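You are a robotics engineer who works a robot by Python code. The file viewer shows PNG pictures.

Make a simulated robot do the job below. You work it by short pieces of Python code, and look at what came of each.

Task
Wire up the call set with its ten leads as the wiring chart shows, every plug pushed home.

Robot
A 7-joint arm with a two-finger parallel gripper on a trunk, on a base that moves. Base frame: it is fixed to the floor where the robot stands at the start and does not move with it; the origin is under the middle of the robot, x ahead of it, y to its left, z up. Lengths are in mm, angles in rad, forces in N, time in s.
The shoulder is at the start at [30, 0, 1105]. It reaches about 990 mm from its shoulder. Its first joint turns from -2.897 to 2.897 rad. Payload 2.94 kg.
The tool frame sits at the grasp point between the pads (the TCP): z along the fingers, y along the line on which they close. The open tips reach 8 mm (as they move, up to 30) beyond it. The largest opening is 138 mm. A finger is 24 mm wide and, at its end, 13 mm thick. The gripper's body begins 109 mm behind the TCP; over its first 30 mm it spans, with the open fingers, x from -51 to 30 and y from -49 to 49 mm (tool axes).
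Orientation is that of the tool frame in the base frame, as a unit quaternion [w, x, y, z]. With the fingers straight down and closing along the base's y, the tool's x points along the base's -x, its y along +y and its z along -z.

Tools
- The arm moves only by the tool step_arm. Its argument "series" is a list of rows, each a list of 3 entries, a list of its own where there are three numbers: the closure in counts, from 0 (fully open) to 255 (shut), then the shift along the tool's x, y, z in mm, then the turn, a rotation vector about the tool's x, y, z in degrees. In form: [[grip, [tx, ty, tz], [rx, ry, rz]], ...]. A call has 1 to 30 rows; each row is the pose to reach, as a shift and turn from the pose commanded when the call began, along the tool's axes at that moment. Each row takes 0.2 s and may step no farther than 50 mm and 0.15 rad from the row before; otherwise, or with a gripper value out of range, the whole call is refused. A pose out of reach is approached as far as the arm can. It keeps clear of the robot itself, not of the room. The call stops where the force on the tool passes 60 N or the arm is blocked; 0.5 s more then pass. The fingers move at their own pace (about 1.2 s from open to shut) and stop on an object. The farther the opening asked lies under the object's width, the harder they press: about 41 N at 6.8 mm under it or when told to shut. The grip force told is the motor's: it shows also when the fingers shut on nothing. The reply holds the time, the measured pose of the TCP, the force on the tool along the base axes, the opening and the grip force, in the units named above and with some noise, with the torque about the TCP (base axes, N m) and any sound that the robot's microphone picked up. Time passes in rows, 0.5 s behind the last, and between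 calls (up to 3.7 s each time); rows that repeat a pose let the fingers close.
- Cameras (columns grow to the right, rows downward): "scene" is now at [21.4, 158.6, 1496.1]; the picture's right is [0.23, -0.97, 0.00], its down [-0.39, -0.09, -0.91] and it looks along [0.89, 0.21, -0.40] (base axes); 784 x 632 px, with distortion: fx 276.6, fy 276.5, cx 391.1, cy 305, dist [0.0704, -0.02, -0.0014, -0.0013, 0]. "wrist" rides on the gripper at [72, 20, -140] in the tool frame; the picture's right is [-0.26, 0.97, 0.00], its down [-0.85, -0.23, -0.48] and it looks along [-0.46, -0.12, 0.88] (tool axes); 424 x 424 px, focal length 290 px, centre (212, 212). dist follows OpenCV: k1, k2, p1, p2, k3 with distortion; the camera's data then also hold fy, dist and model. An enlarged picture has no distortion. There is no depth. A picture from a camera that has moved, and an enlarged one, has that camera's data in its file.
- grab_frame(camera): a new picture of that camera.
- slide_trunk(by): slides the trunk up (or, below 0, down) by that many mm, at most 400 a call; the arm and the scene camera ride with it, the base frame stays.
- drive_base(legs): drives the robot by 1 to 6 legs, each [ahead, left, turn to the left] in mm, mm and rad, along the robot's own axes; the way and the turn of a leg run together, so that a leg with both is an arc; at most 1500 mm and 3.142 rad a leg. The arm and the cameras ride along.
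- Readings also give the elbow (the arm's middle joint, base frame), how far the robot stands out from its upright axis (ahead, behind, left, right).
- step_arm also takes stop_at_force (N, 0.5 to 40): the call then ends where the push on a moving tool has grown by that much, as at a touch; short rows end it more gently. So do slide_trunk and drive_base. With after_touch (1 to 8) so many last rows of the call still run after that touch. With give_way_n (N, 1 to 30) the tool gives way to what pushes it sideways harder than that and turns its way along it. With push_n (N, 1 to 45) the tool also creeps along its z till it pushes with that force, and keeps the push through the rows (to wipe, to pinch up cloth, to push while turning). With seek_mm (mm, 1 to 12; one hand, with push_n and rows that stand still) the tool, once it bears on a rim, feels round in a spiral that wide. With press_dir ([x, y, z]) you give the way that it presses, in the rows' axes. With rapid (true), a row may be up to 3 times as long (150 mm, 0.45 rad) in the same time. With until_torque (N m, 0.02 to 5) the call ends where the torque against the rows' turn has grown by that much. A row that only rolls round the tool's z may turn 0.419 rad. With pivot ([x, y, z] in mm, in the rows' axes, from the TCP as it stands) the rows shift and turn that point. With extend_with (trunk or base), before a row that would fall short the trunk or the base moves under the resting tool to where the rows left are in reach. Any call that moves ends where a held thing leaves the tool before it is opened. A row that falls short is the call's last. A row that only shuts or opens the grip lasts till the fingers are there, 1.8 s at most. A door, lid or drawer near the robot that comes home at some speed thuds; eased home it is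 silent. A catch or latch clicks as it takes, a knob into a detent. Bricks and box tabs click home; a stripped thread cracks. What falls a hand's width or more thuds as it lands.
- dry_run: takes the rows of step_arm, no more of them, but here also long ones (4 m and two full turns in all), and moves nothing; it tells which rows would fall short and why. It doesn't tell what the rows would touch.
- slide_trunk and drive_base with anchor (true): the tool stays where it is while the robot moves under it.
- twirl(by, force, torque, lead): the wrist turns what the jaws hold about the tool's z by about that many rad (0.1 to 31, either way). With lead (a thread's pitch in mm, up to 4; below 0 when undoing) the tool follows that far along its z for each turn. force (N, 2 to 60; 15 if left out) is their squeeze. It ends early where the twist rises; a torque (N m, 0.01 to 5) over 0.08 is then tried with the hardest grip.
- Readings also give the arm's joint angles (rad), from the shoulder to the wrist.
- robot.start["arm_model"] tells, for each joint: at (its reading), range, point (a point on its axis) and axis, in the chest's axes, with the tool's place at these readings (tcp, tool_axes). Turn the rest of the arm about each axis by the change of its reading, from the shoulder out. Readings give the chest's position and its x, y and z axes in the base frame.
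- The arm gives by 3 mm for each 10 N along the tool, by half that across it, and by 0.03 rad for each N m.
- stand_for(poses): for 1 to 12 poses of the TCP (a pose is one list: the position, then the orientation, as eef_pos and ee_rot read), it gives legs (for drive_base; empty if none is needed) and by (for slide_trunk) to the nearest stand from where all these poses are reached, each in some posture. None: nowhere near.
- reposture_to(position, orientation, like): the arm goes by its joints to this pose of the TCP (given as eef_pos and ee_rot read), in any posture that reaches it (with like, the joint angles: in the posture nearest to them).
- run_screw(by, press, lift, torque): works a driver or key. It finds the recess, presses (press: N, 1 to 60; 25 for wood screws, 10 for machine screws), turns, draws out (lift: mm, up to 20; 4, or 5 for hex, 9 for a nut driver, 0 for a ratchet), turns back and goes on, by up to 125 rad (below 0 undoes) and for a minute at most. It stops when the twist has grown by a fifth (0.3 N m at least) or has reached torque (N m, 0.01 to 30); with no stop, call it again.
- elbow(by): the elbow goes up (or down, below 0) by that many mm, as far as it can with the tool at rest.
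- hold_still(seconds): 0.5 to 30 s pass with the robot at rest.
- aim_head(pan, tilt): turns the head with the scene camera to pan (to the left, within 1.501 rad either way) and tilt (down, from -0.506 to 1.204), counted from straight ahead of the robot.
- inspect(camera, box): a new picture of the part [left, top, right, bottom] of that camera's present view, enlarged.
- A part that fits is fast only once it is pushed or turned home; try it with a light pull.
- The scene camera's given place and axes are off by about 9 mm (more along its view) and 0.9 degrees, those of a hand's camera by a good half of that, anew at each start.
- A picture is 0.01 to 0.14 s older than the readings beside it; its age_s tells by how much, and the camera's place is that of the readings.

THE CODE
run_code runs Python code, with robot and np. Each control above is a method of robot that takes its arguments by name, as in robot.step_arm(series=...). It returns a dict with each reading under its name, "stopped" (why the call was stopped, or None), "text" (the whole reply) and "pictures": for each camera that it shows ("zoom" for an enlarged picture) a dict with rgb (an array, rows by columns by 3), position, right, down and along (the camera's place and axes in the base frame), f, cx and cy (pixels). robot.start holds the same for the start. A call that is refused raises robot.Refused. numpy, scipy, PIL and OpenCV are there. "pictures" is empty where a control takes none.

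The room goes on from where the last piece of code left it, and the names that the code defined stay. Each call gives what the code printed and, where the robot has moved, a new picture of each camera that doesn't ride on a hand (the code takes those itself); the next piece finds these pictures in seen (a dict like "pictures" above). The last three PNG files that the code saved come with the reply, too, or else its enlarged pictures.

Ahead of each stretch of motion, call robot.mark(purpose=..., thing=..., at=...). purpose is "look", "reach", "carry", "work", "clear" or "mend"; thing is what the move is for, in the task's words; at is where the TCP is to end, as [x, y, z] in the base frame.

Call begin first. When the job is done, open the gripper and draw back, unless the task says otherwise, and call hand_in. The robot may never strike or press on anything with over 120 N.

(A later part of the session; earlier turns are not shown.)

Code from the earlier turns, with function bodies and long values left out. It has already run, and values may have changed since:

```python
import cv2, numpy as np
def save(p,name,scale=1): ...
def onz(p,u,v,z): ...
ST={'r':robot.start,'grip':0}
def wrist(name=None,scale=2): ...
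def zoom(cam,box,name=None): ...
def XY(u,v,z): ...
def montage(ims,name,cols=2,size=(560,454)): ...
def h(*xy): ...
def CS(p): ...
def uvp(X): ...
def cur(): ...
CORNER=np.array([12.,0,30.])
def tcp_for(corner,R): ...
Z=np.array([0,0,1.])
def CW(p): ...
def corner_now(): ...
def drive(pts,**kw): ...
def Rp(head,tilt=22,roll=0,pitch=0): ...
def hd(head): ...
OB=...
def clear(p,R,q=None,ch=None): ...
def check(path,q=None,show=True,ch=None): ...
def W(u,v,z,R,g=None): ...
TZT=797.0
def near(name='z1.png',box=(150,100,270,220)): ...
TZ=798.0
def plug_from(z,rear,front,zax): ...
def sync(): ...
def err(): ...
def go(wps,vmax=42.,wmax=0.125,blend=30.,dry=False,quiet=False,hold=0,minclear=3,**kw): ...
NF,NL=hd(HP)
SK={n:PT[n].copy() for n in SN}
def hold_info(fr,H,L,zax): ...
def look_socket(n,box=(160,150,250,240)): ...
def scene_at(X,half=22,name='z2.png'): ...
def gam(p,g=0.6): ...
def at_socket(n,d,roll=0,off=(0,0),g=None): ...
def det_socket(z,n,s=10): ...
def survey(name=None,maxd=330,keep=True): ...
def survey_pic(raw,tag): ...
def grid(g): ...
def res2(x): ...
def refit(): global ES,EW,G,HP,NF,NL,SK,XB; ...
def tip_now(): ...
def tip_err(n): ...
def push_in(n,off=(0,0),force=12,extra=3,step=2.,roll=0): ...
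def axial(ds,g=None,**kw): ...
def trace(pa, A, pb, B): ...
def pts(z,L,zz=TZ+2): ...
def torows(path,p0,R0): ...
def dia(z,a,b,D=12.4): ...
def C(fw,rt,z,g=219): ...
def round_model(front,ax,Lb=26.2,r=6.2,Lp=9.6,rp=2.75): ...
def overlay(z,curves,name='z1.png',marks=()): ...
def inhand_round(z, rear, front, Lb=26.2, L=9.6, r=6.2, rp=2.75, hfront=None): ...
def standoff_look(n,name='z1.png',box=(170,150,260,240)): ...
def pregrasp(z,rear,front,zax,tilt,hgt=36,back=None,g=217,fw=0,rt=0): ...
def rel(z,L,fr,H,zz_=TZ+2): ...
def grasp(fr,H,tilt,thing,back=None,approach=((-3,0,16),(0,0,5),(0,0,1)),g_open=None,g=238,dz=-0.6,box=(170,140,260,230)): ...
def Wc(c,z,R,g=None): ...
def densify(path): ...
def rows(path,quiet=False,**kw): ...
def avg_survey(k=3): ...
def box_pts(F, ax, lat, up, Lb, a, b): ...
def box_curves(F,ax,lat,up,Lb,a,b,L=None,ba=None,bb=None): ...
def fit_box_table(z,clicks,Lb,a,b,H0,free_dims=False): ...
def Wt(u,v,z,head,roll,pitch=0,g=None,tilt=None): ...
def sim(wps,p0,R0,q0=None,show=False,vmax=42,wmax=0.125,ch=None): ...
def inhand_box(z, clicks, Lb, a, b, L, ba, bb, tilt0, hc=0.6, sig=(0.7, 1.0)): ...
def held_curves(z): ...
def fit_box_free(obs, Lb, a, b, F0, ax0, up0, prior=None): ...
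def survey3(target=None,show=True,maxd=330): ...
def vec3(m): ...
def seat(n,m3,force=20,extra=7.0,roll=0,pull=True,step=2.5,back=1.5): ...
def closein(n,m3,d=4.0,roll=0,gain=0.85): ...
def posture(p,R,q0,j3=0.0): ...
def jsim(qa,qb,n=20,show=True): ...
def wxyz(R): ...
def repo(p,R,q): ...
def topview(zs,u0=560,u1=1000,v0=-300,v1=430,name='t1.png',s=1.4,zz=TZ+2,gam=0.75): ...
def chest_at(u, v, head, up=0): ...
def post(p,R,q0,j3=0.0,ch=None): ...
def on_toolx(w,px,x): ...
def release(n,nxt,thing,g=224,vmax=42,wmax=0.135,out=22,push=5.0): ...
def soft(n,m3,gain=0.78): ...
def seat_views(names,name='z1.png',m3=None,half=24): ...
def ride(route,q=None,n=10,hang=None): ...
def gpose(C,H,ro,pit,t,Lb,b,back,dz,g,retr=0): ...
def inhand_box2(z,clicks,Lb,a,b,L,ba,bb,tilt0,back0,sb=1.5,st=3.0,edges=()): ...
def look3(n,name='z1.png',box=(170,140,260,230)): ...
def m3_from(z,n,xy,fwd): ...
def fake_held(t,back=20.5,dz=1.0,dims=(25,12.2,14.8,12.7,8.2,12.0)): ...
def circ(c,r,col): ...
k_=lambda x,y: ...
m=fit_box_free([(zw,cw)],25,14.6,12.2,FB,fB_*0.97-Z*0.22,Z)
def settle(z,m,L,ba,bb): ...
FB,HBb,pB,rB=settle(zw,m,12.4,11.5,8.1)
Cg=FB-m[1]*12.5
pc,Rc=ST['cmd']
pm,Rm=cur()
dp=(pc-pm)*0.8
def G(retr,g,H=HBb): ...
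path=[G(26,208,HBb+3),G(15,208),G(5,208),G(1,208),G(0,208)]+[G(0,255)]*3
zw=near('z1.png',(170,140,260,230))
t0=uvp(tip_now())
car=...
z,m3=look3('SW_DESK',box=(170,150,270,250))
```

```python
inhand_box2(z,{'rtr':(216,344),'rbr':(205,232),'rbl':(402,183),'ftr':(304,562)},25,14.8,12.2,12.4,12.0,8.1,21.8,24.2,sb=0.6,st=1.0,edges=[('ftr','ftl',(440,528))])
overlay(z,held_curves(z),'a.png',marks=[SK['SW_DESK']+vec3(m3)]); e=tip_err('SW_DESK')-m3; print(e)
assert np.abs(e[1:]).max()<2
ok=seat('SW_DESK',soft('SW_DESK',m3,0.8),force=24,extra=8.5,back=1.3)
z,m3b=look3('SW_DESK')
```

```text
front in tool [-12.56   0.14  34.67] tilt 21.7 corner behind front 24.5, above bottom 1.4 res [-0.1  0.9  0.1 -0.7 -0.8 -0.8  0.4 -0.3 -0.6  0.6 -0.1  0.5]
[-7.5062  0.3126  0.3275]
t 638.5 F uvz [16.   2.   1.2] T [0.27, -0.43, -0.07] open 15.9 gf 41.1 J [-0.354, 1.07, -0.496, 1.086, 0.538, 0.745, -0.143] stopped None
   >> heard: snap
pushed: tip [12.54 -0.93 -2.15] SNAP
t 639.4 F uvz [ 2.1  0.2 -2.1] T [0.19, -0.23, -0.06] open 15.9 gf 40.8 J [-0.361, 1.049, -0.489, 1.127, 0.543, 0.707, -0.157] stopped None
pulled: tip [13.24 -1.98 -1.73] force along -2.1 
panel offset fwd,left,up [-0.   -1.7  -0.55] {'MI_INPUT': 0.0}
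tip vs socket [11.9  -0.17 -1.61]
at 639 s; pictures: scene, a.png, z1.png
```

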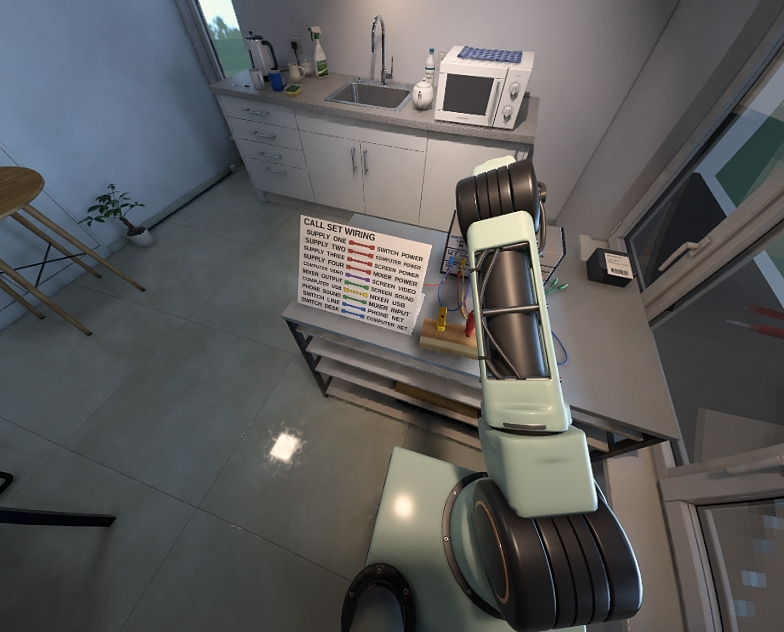

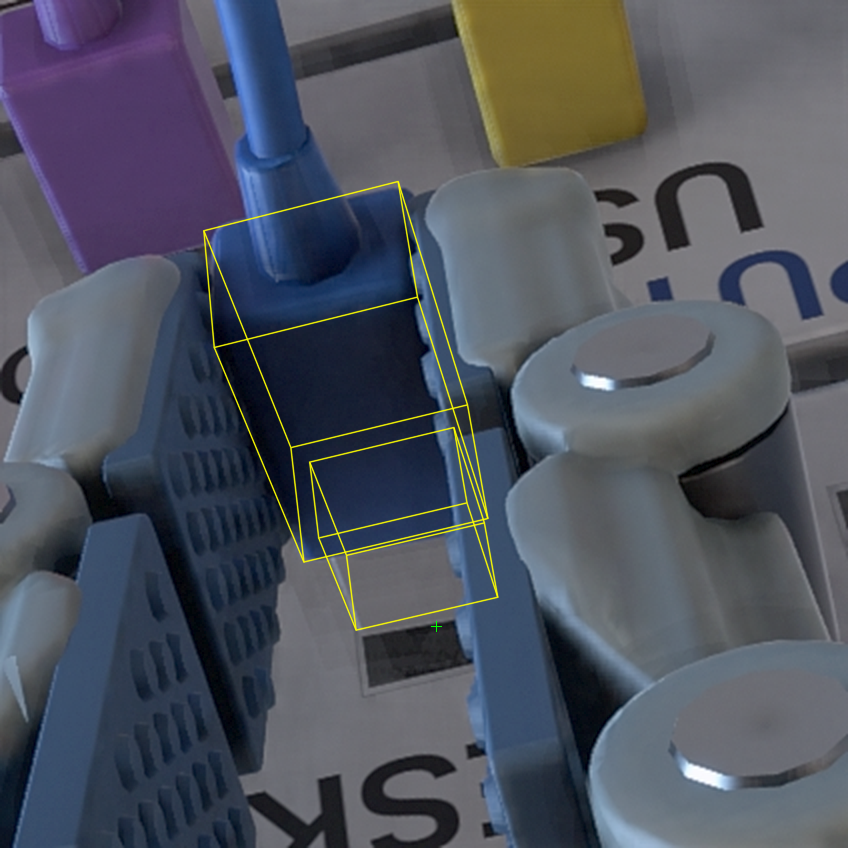

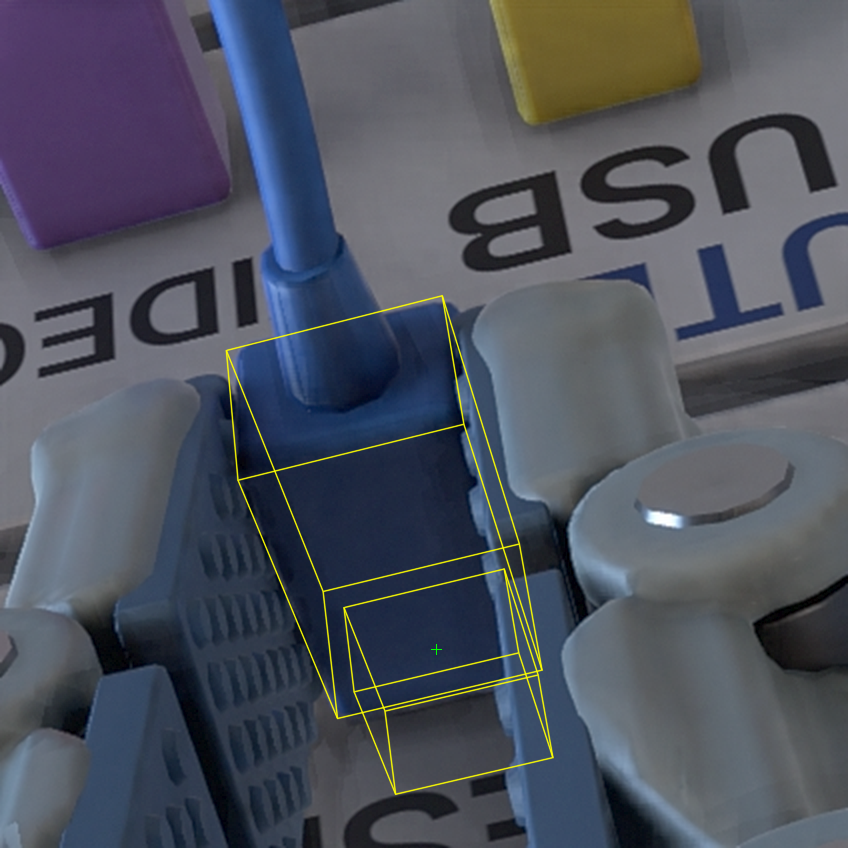

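```python
robot.mark(purpose='work',thing='light pull on the plug in SW_DESK',at=list(ST['cmd'][0]-NF*2.6))
p0=cur()[0]; r=axial([-2.0,-2.6,-2.6]); print('force along',round(float(np.array(r['wrist_force'])@NF),1),'moved',round(float((cur()[0]-p0)@NF),2))
pc,Rc=ST['cmd']
nxt=[W(655,-180,1010,Rp(182,20),214),W(700,-70,1035,Rp(168,14),217),W(735,45,1010,Rp(152,12),217)]
o=sim(nxt,pc-Rc.apply([0,0,22]),Rc); print(o)
tr=ride([(1318,20,180)],q=o['q'])
```

```text
t 640.1 F uvz [-3.5  0.  -2.9] T [0.12, -0.13, -0.06] open 15.9 gf 40.5 J [-0.363, 1.04, -0.487, 1.145, 0.545, 0.689, -0.162] stopped None
force along 3.5 moved -1.57
{'n': 8, 'lim': 1.11, 'dq': 0.06, 'tot': 1.2, 'em': 0.0, 'cl': {}, 'q': array([-0.18,  0.84, -0.67,  1.39,  0.55,  0.88, -0.02]), 'elbow': array([1073., -119., 1443.])}
end [1318.   20.] tool [671.0, 183.0]
{'chart': 276, 'stack': 92, 'block': 249, 'red': 187, 'yel': 275, 'printer': 233, 'window': 223, 'table': 242, 'base-table': 46}
at 640 s; pictures: scene
```

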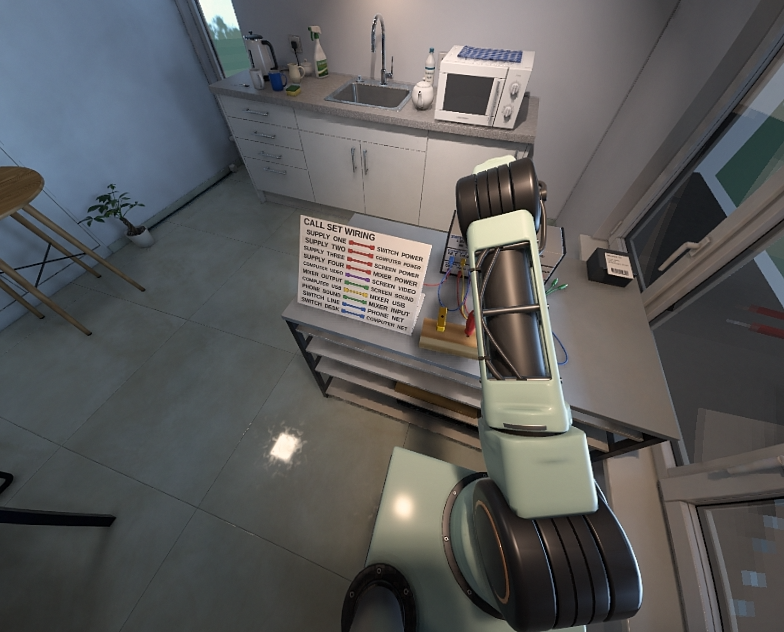

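```python
r=release('SW_DESK',nxt,'last green lead',g=212,push=8.0)
w=CW(wrist('a.png'))
robot.mark(purpose='reach',thing='last green lead',at=list(XY(671,183,1040)))
r=drive([(1316,20,180)]); sync(); print(uvp(corner_now()))
w=CW(wrist('b.png'))
```

```text
rows 15 clear {'stack': (9, 'finger', 0)} limit margin 1.01 ikerr 0.000 q end [-0.18  0.84 -0.67  1.39  0.55  0.88 -0.02] elbow [1072.9 -119.4 1443. ]
t 643.9 F uvz [0.1 0.7 0.2] T [0.02, 0.0, 0.01] open 20.3 gf 0.1 J [-0.176, 0.853, -0.672, 1.374, 0.562, 0.899, -0.019] stopped None
(array([-2.5,  1.4,  0.1]), array([-0.24,  0.05, -0.08]))
t 645.6 F uvz [ 0.6 -0.7 -0.5] T [0.01, -0.05, 0.0] open 20.3 gf 0.1 J [-0.178, 0.853, -0.674, 1.374, 0.562, 0.899, -0.019] stopped None
[1312.2   24.3 -180.2] [679.0, 283.0, 283.0, 283.0]
[ 669.6  177.7 1010.7]
at 646 s; pictures: scene, a.png, b.png
```

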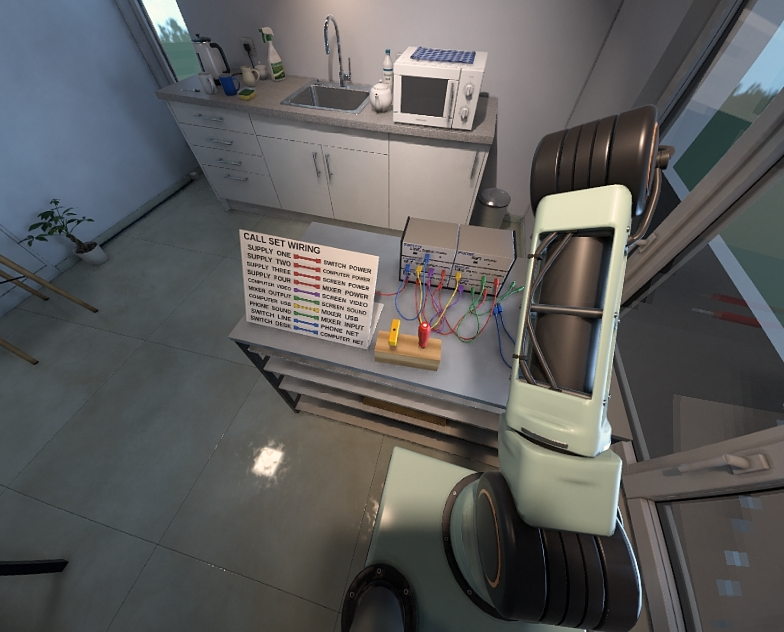

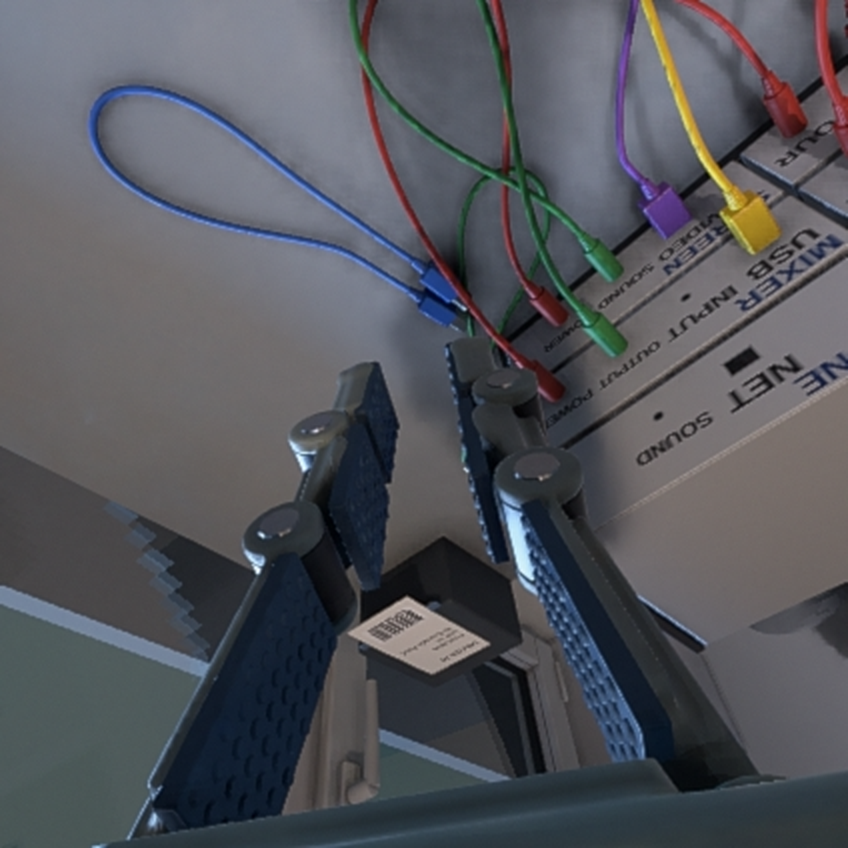

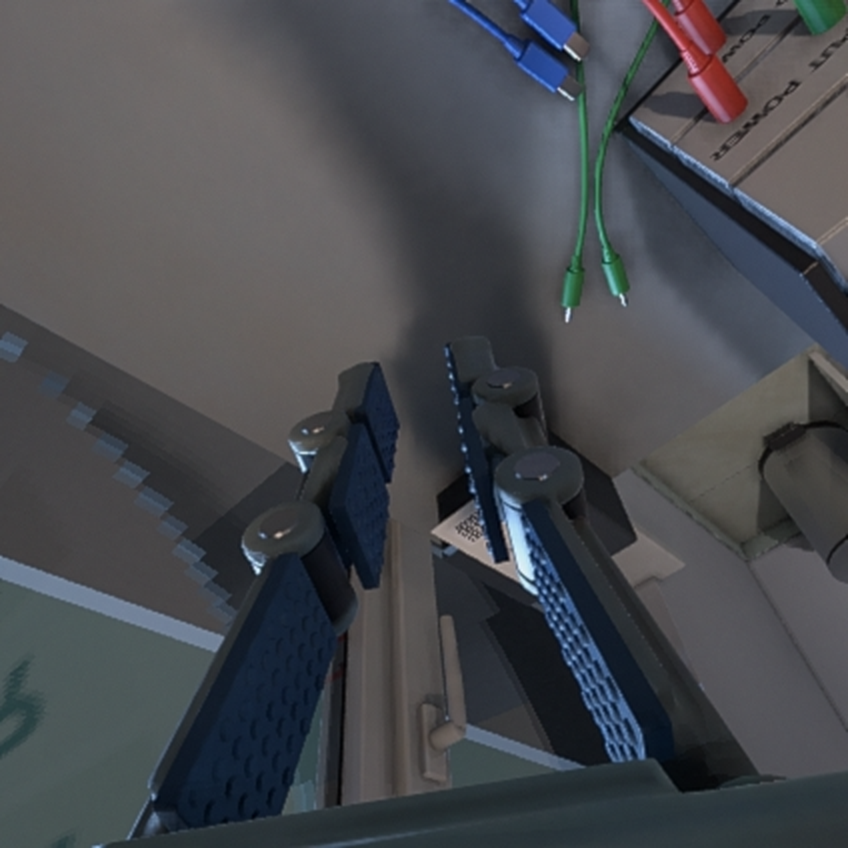

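```python
zg=CW(zoom('wrist',(268,112,324,168))); montage([zg],'z1.png',1,(848,848))
zs=CS(zoom('scene',[440,265,535,345])); save(zs,'a.png')
topview(zs,u0=480,u1=860,v0=-100,v1=220,name='b.png',s=2.6)
```

```text
at 646 s; pictures: z1.png, a.png, b.png
```

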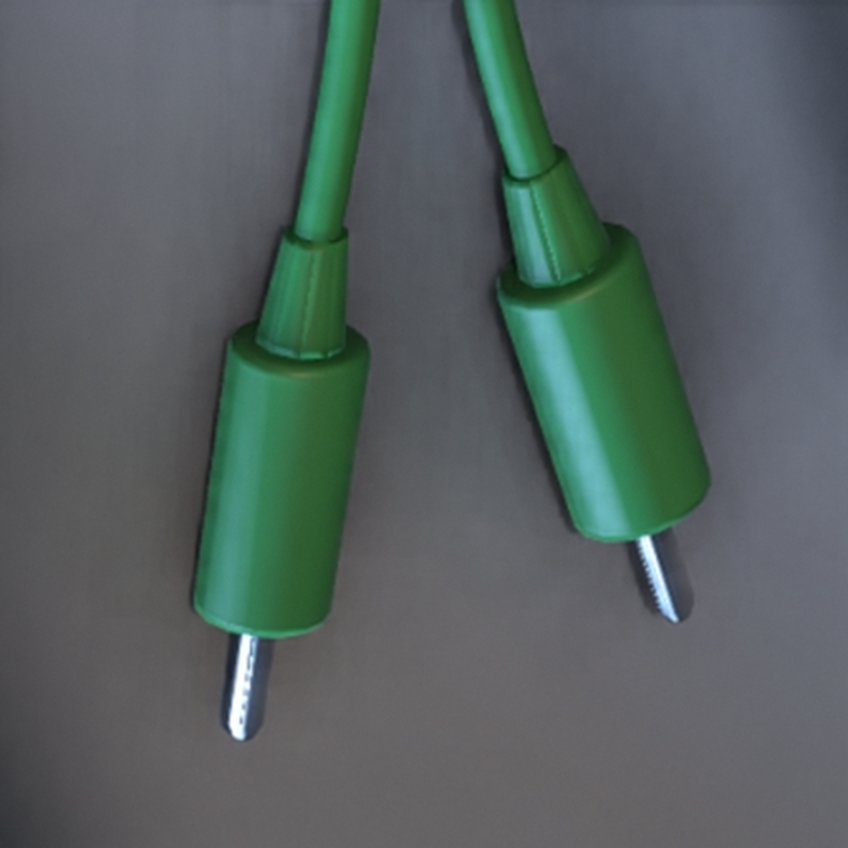

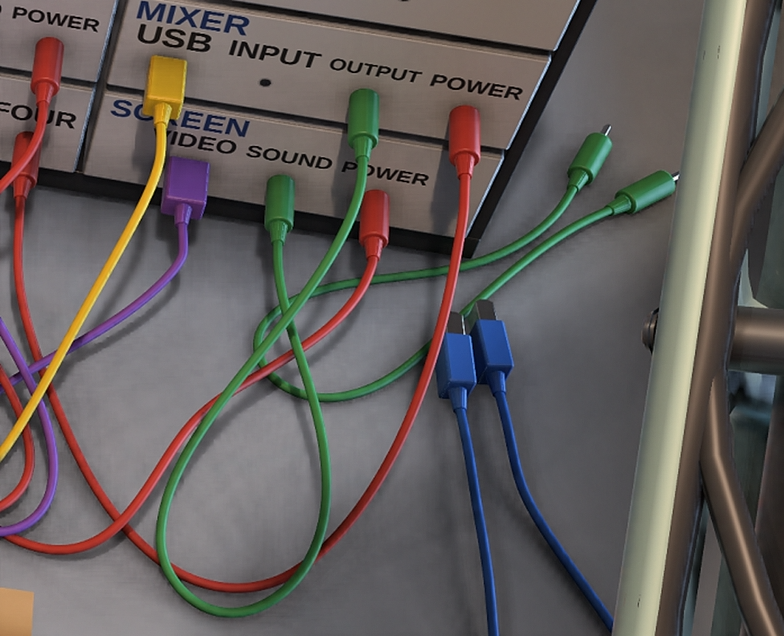

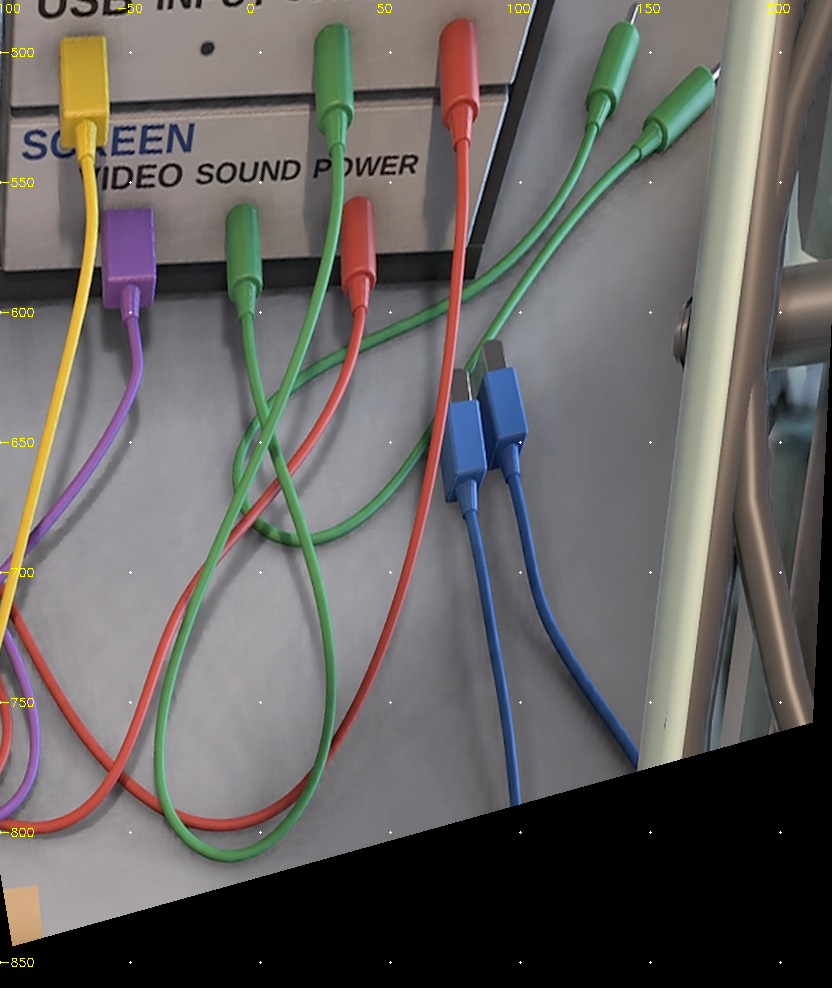

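```python
fG,HG=plug_from(zg,(299,347),(263,606),TZ+6.2); fI,HI=plug_from(zg,(567,268),(641,505),TZ+6.2)
CG=fG-hd(HG)[0]*12.85; CI=fI-hd(HI)[0]*12.85
A=np.array([uvp(x) for x in OB['stack']]); print(A.min(0),A.max(0)); print('stack corner seen',uvp(onz(w,*h(617,128),TZ)))
q0=np.array(ST['r']['joint angles'])
for H in (HG+8,HG+14,HG+20,HG+26):
  for ro in (0,5,8):
    for t in (18,):
        f_,l_=hd(H); R=Rp(H,t,ro); c=CG-f_*11.5; c[2]=TZT+0.5+20*np.sin(np.radians(ro)); c-=l_*(-(TZ+6.2-c[2])*np.tan(np.radians(ro))); p=tcp_for(c,R); q,e_=post(p,R,q0,q0[2])
        print(round(H),ro,t,{k:v for k,v in clear(p,R,q).items() if v[0]<40 and k!='table'},round(e_,3),'inner plug left',round(float((CI-CG)@l_),1),'fwd',round(float((CI-CG)@f_),1))
```

```text
rear [534.6 147.6 804.2] front [516.4 165.5 804.2] len 25.5 head 135.6
rear [522.7 127.  804.2] front [498.3 135.7 804.2] len 25.9 head 160.4
[ 452. -294.  798.] [613.  82. 997.]
stack corner seen [585.1  77.4 798. ]
144 0 18 {'stack': (-8, 'palm')} 0.0 inner plug left 29.2 fwd -2.7
144 5 18 {'stack': (-2, 'palm')} 0.0 inner plug left 29.2 fwd -2.7
144 8 18 {'stack': (5, 'palm')} 0.0 inner plug left 29.2 fwd -2.7
150 0 18 {'stack': (-7, 'palm')} 0.0 inner plug left 29.3 fwd 0.4
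150 5 18 {'stack': (3, 'palm')} 0.0 inner plug left 29.3 fwd 0.4
150 8 18 {'stack': (11, 'palm')} 0.0 inner plug left 29.3 fwd 0.4
156 0 18 {'stack': (-5, 'palm')} 0.0 inner plug left 29.1 fwd 3.4
156 5 18 {'stack': (9, 'palm')} 0.0 inner plug left 29.1 fwd 3.4
156 8 18 {'stack': (18, 'palm')} 0.0 inner plug left 29.1 fwd 3.4
162 0 18 {'stack': (0, 'palm')} 0.0 inner plug left 28.6 fwd 6.5
162 5 18 {'stack': (16, 'palm')} 0.0 inner plug left 28.6 fwd 6.5
162 8 18 {'stack': (24, 'palm')} 0.0 inner plug left 28.6 fwd 6.5
at 646 s; pictures: none, as the robot has not moved
```

```python
Hh,roh,th_=156,5.5,17.5
def gposeR(C,H,ro,t,back,dz,g,up=0,rt=0):
    f_,l_=hd(H); R=Rp(H,t,ro); c=C-f_*(back-12.85)-l_*rt; c[2]=TZT+dz+18*np.sin(np.radians(ro)); c=c+l_*((TZ+6.2-c[2])*np.tan(np.radians(ro)))+(Z*np.cos(np.radians(ro))-l_*np.sin(np.radians(ro)))*up
    return (tcp_for(c,R),R,g)
pre=gposeR(CG,Hh,roh,th_,24.3,-0.6,208,up=30,rt=2)
wps=[W(580,178,915,Rp(154,16,5),210),pre]
print(sim(wps,*ST['cmd']))
robot.mark(purpose='reach',thing='plug of the last green lead',at=list(gposeR(CG,Hh,roh,th_,24.3,-0.6,208)[0]))
r=go(wps,hold=1); print(err())
zg=near('z1.png',(160,105,270,215)); w=CW(wrist('b.png'))
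```

```text
{'n': 7, 'lim': 0.66, 'dq': 0.11, 'tot': 1.9, 'em': 0.0, 'cl': {'stack': (17, 'palm', 6)}, 'q': array([ 0.01,  1.39, -0.51,  0.77,  0.7 ,  0.77, -0.04]), 'elbow': array([ 925.,   41., 1259.])}
rows 8 clear {'stack': (17, 'palm', 6), 'printer': (58, 'finger', 6), 'table': (54, 'finger', 6)} limit margin 0.66 ikerr 0.000 q end [ 0.01  1.39 -0.51  0.77  0.7   0.77 -0.04] elbow [ 925.4   40.6 1258.6]
t 647.6 F uvz [0.  0.  0.3] T [-0.02, -0.02, 0.0] open 25.5 gf 0.2 J [0.023, 1.395, -0.482, 0.756, 0.656, 0.775, -0.021] stopped None
(array([-1.2,  2.8, -0.2]), array([ 0.22, -0.11,  0.09]))
at 648 s; pictures: scene, z1.png, b.png
```

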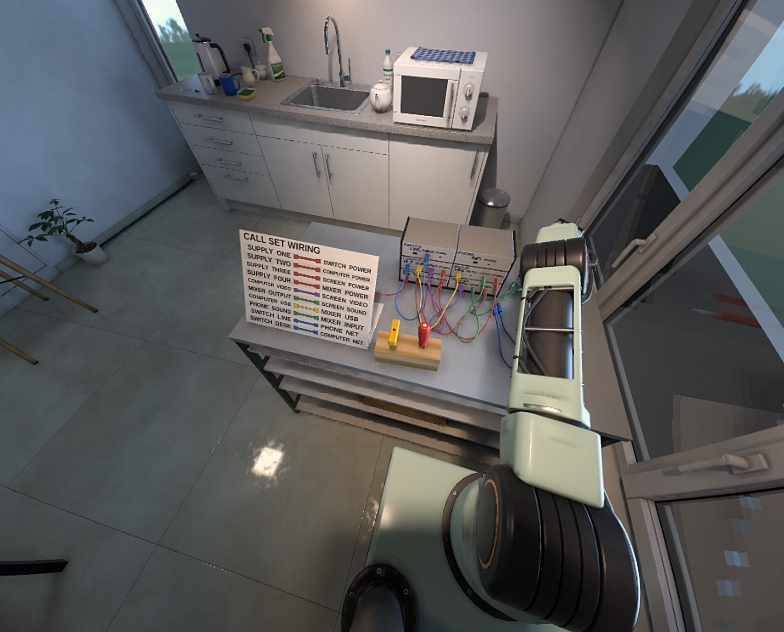

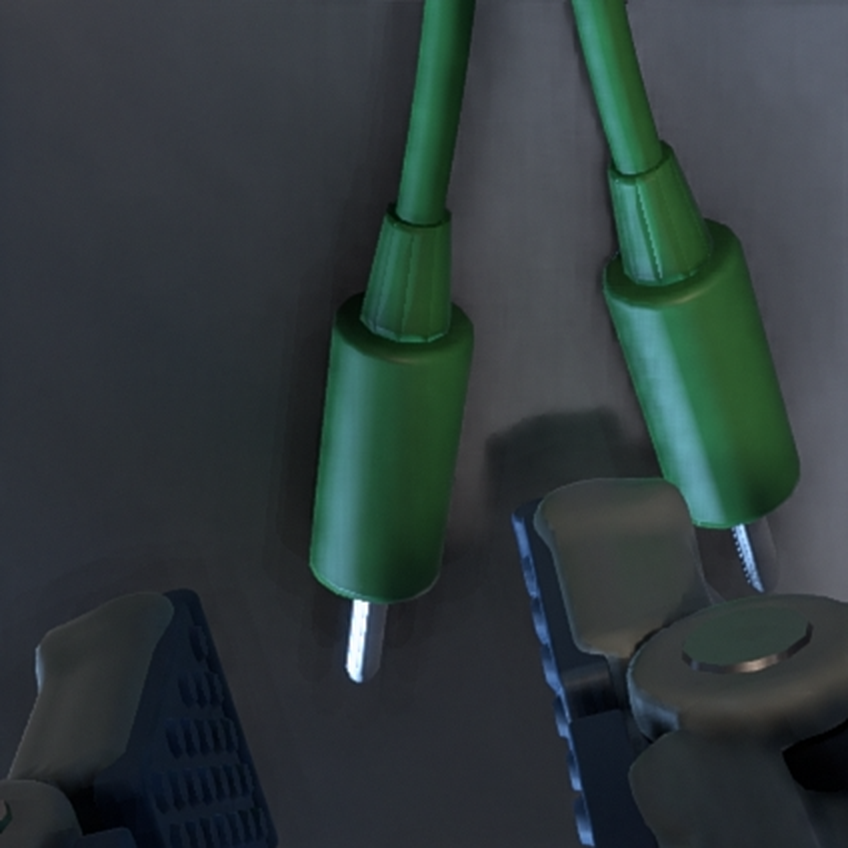

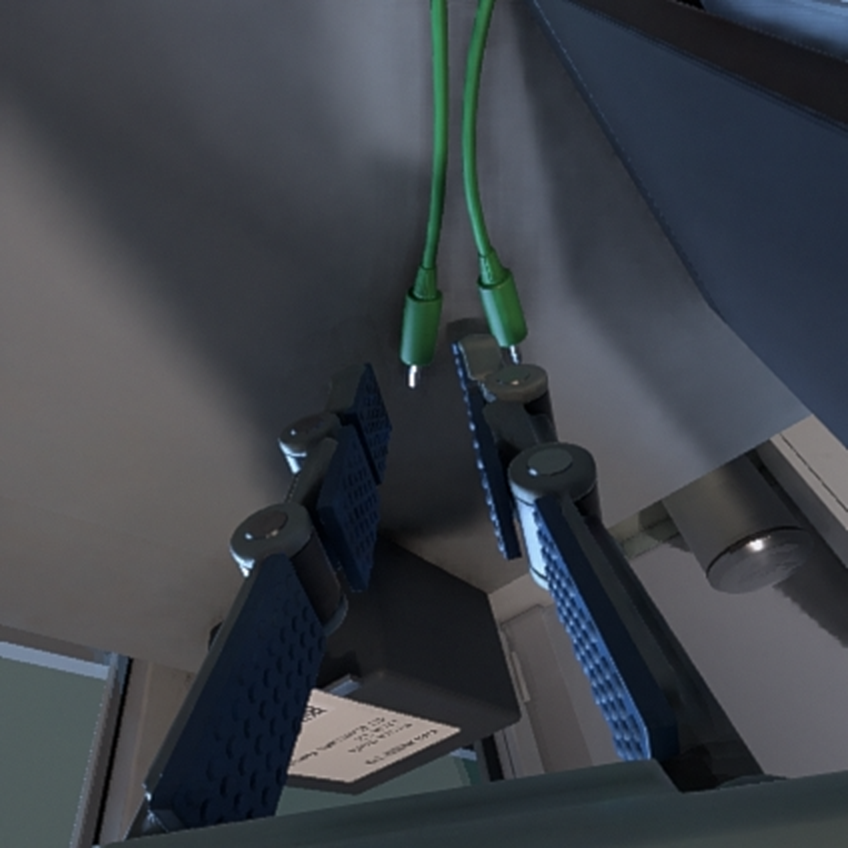

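```python
fG,HG=plug_from(zg,(402,328),(375,566),TZ+6.2); CG=fG-hd(HG)[0]*12.85
pc,Rc=ST['cmd']; pm,Rm=cur(); dp=(pc-pm)*0.8
def G(up,g,dz=-0.6):
    w_=gposeR(CG,155,5.5,17.5,24.3,dz,g,up=up,rt=1.2); return (w_[0]+dp,w_[1],g)
path=[G(22,208),G(12,208),G(4,208),G(1,208,-0.3),G(0,208,0.0),G(0,238,-0.6),G(0,238),G(0,238)]
check([(p-dp,R,g) for p,R,g in path])
r=rows(path); print(err(),uvp(corner_now()))
zw=near('z1.png',(170,140,260,230))
```

```text
rear [535.7 149.  804.2] front [517.3 166.8 804.2] len 25.6 head 135.7
rows 8 clear {'stack': (13, 'palm', 2), 'printer': (58, 'finger', 0), 'table': (24, 'finger', 5)} limit margin 0.60 ikerr 0.000 q end [ 0.02  1.46 -0.48  0.71  0.66  0.75  0.01] elbow [ 924.3   44.9 1235.3]
t 649.7 F uvz [-0.1  0.8  3.2] T [0.0, 0.01, -0.02] open 12.4 gf 15.1 J [0.019, 1.443, -0.475, 0.738, 0.66, 0.737, 0.002] stopped None
   >> mean force: [1.38, 0.53, 4.16]
(array([-0.5,  3.1,  0.8]), array([ 0.1 , -0.21, -0.01])) [537.5 154.6 799.1]
at 650 s; pictures: scene, z1.png
```

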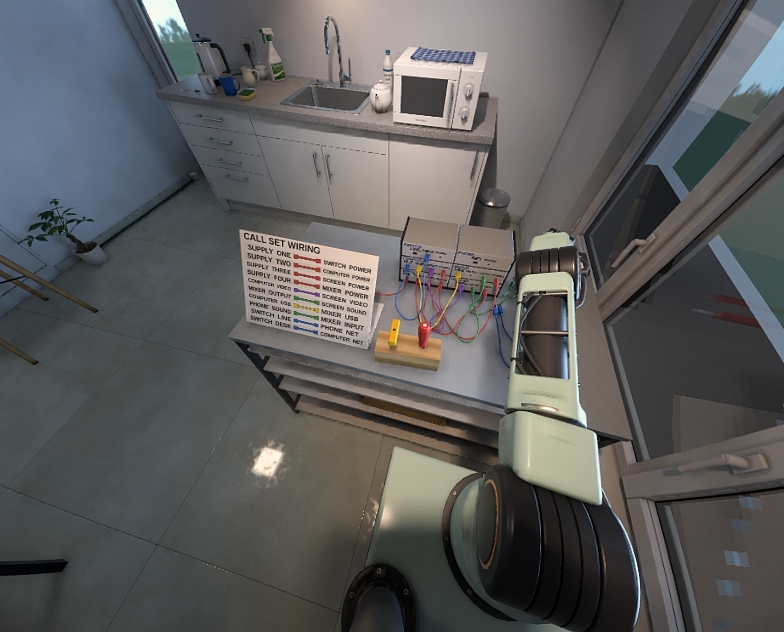

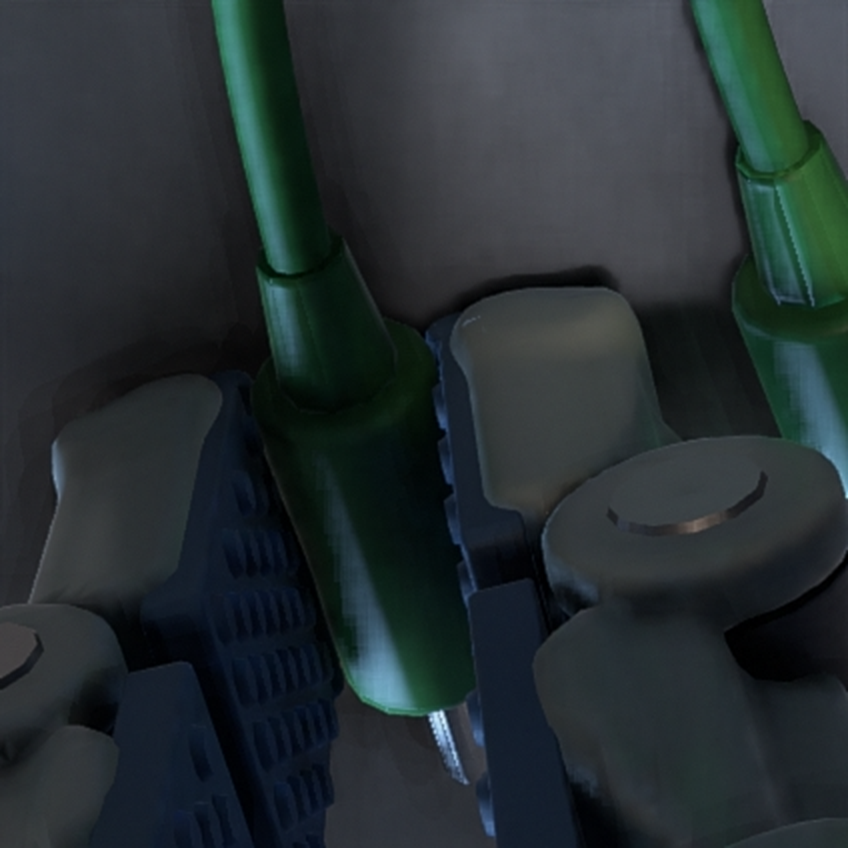

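```python
inhand_round(zw,(344,380),(424,657),Lb=25.7,L=14,rp=1.75,hfront=4.9); overlay(zw,held_curves(zw),'z1.png')
sync(); t0=uvp(tip_now()); print(t0)
lift=[Wt(t0[0]+4,t0[1]+14,t0[2]+40,155,5),Wt(535,215,960,156,3),Wt(600,255,1110,160,0,4)]
lift2=[Wt(700,270,1300,168,0,10),Wt(760,200,1350,176,0,10),Wt(850,40,1335,182,0,6)]
lay=[Wt(852,32,1262,183,0,5),Wt(740,0,1100,183,0,2),Wt(650,-30,975,183,0),at_socket('MI_INPUT',16,off=(0,26)),at_socket('MI_INPUT',9)]
print(sim(lift+lift2+lay,*ST['cmd'],show=4))
```

```text
tool y -0.74 0.23
[-27.1857   0.      36.9261] tilt 16.4
[502.  171.7 804.4]
0 [ 0.03  1.42 -0.48  0.73  0.65  0.78 -0.  ] elbow [ 926.   47. 1250.] wrist [ 621.  153. 1110.]
4 [ 0.01  1.08 -0.53  1.01  0.59  0.89 -0.12] elbow [ 955.   42. 1370.] wrist [ 652.  185. 1261.]
8 [-0.02  0.71 -0.6   1.29  0.51  0.91 -0.29] elbow [1028.   34. 1479.] wrist [ 734.  211. 1401.]
12 [-0.03  0.37 -0.65  1.41  0.41  1.03 -0.44] elbow [1128.   36. 1550.] wrist [ 836.  232. 1536.]
16 [-0.23 -0.01 -0.62  1.6   0.15  1.13 -0.37] elbow [1257.   35. 1585.] wrist [ 932.  166. 1614.]
20 [-0.37 -0.27 -0.35  1.88 -0.09  1.13 -0.  ] elbow [1342.   56. 1581.] wrist [ 991.   46. 1594.]
24 [-0.39  0.01 -0.4   2.04  0.03  0.76 -0.07] elbow [1250.   20. 1585.] wrist [ 922.   22. 1457.]
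28 [-0.33  0.46 -0.33  1.85  0.28  0.56 -0.22] elbow [1102.  -29. 1533.] wrist [ 817.   -8. 1329.]
32 [-0.25  0.88 -0.25  1.52  0.36  0.49 -0.22] elbow [ 994.  -46. 1429.] wrist [ 727.  -28. 1201.]
{'n': 34, 'lim': 0.52, 'dq': 0.12, 'tot': 9.6, 'em': 0.0, 'cl': {'stack': (21, 'palm', 0)}, 'q': array([-0.25,  0.92, -0.24,  1.5 ,  0.37,  0.48, -0.23]), 'elbow': array([ 986.,  -46., 1417.])}
at 650 s; pictures: z1.png
```

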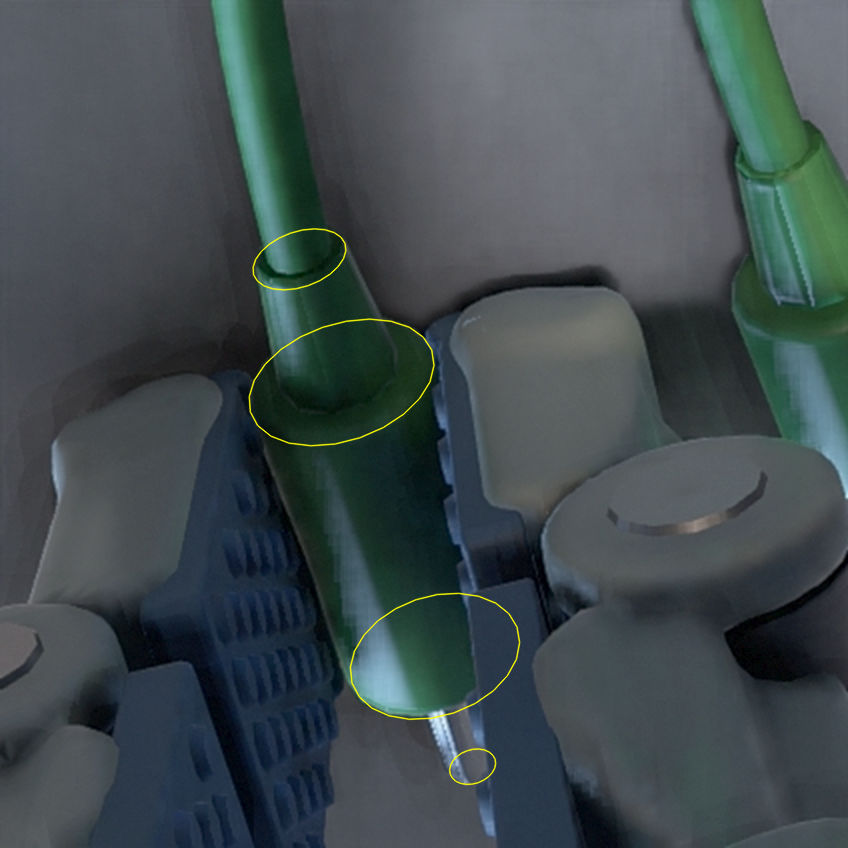

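```python
robot.mark(purpose='carry',thing='last green lead to MIXER INPUT',at=list(lift[-1][0]))
r=go(lift,vmax=32); print(err())
zs=CS(zoom('scene',[440,240,560,345])); save(zs,'a.png'); w=CW(wrist('b.png'))
```

```text
rows 12 clear {'stack': (19, 'palm', 0), 'printer': (53, 'finger', 1), 'table': (40, 'finger', 0)} limit margin 0.63 ikerr 0.000 q end [-0.02  0.75 -0.59  1.26  0.51  0.91 -0.27] elbow [1019.6   34.8 1469.9]
t 652.6 F uvz [-0.1  0.7  0.1] T [-0.02, -0.03, 0.01] open 12.4 gf 15.0 J [-0.026, 0.745, -0.606, 1.262, 0.524, 0.92, -0.279] stopped None
(array([-0.3, -2.6, -1.3]), array([-0.37,  0.18,  0.21]))
at 653 s; pictures: scene, a.png, b.png
```

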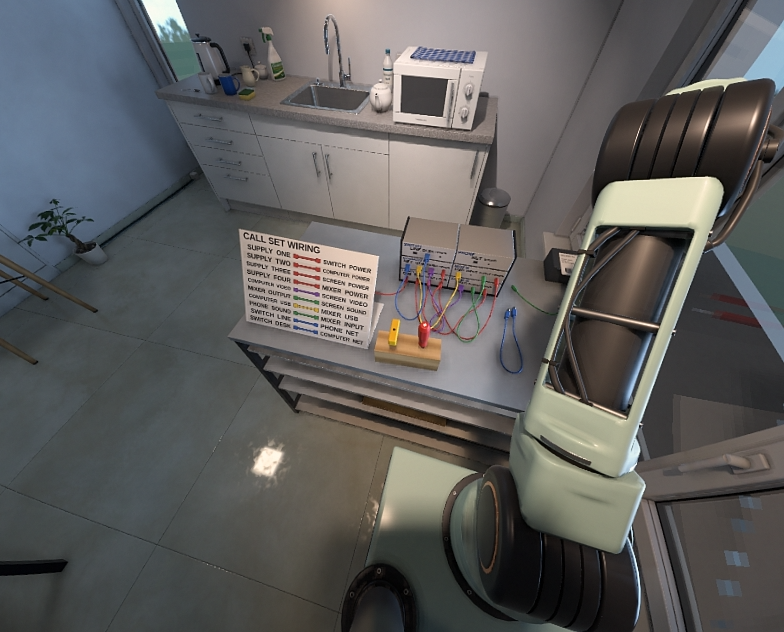

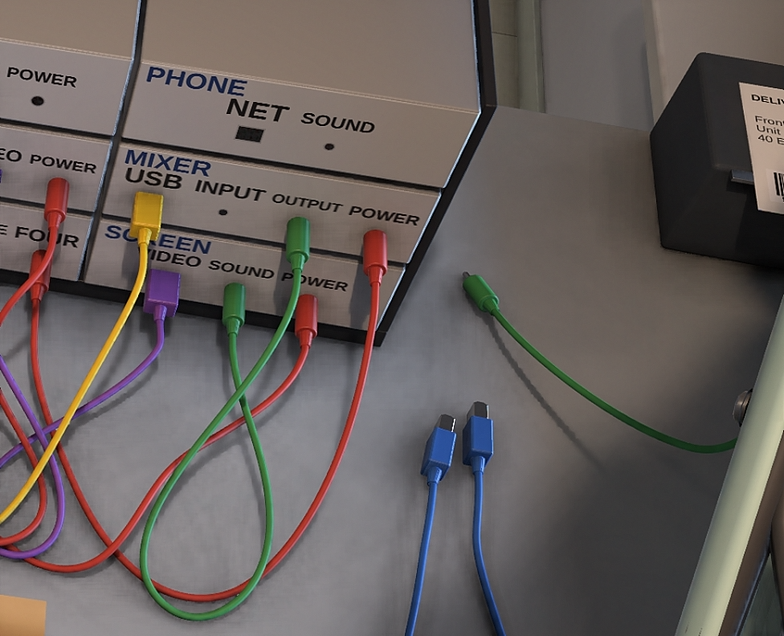

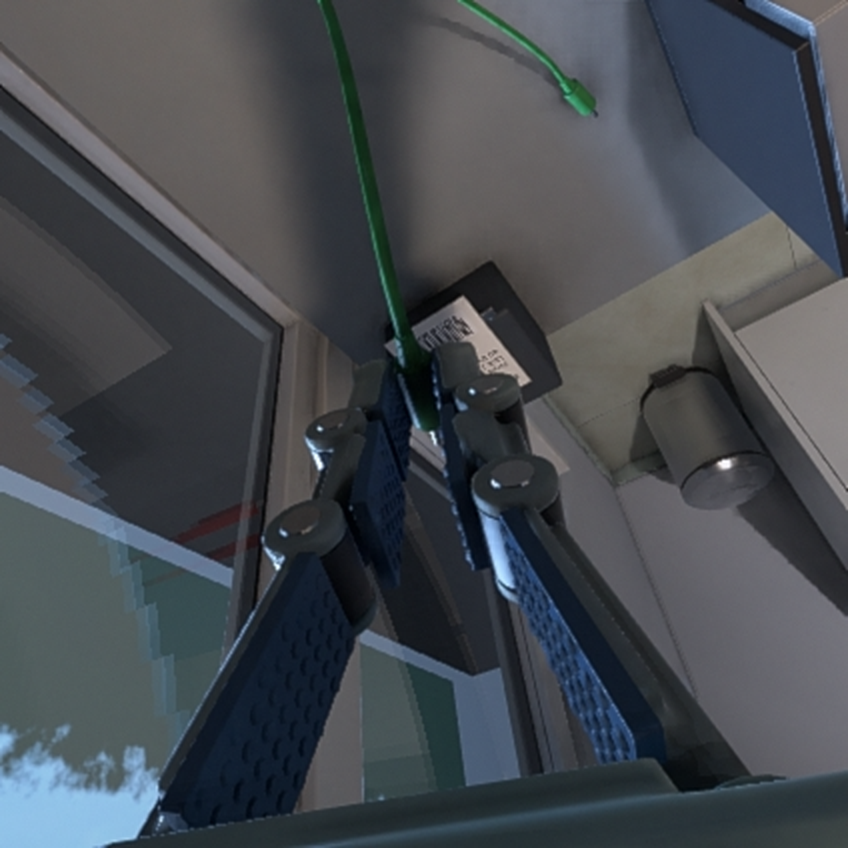

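```python
lift2=[Wt(635,270,1270,168,0,10),Wt(700,282,1335,176,0,12),Wt(752,285,1320,182,0,12),Wt(756,284,1268,183,0,11)]
lay=[Wt(700,130,1105,183,0,5),Wt(648,-25,985,183,0),at_socket('MI_INPUT',18,off=(0,45)),at_socket('MI_INPUT',13,off=(0,12)),at_socket('MI_INPUT',9)]
print(sim(lift2+lay,*ST['cmd']))
robot.mark(purpose='carry',thing='last green lead to MIXER INPUT',at=list(lay[-1][0]))
r=go(lift2+lay,vmax=34,hold=2); print(err())
z,m3=look3('MI_INPUT',box=(170,150,265,245)); w=CW(wrist('b.png'))
```

```text
{'n': 23, 'lim': 0.74, 'dq': 0.15, 'tot': 5.5, 'em': 0.0, 'cl': {}, 'q': array([-0.33,  0.93, -0.36,  1.5 ,  0.56,  0.51, -0.36]), 'elbow': array([ 989.,  -67., 1411.])}
rows 30 clear {'stack': (32, 'finger', 27)} limit margin 0.74 ikerr 0.000 q end [-0.33  0.93 -0.36  1.5   0.56  0.51 -0.36] elbow [ 989.1  -67.4 1411. ]
t 659.4 F uvz [-0.3  0.   0.3] T [0.0, 0.02, 0.03] open 12.4 gf 15.5 J [-0.342, 0.937, -0.38, 1.504, 0.581, 0.517, -0.368] stopped None
   >> mean force: [-0.16, -0.19, -0.63]
(array([ 2.1, -1.1, -1. ]), array([-0.07,  0.17,  0.1 ]))
tip vs socket [-11.16   1.17  -1.14]
at 659 s; pictures: scene, z1.png, b.png
```

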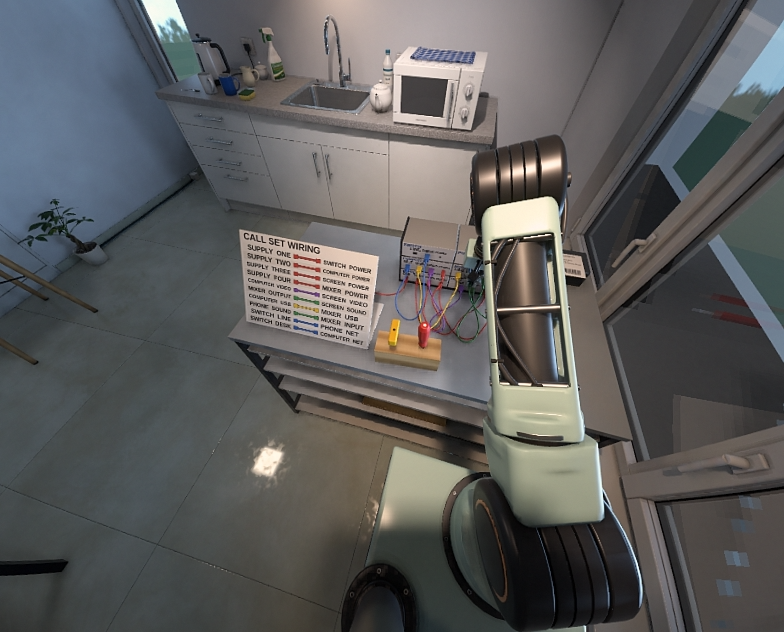

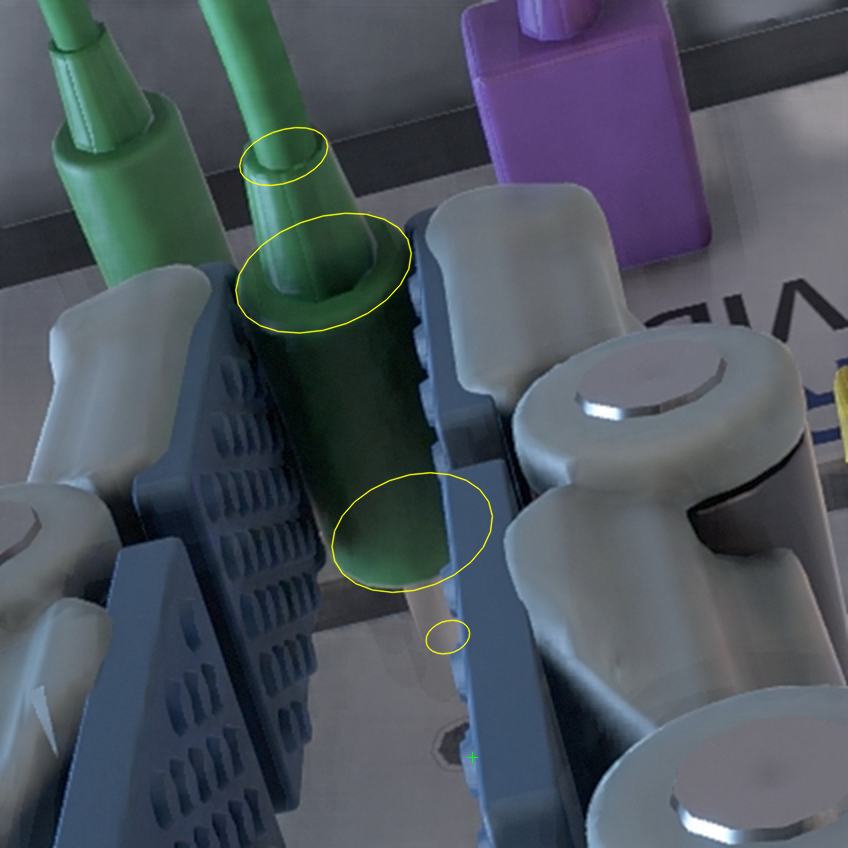

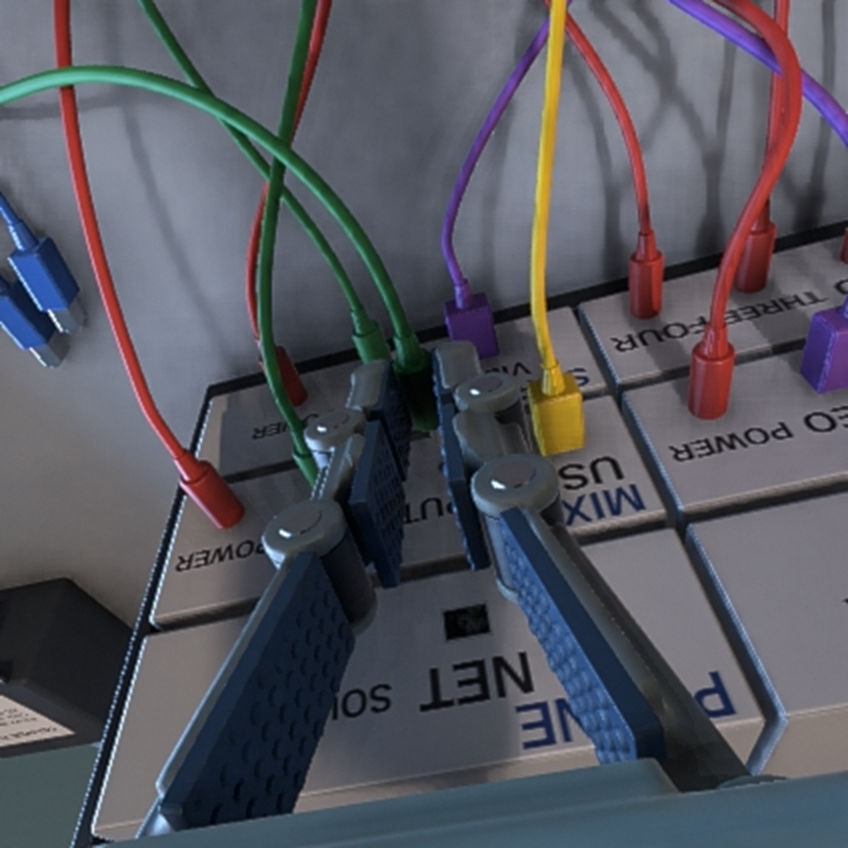

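```python
z1=CW(zoom('wrist',(195,205,240,250))); overlay(z1,held_curves(z1),'z1.png',marks=[SK['MI_INPUT']])
z2=CW(zoom('wrist',(211,288,256,333))); overlay(z2,[],'a.png',marks=[SK['PH_NET']])
```

```text
at 659 s; pictures: z1.png, a.png
```

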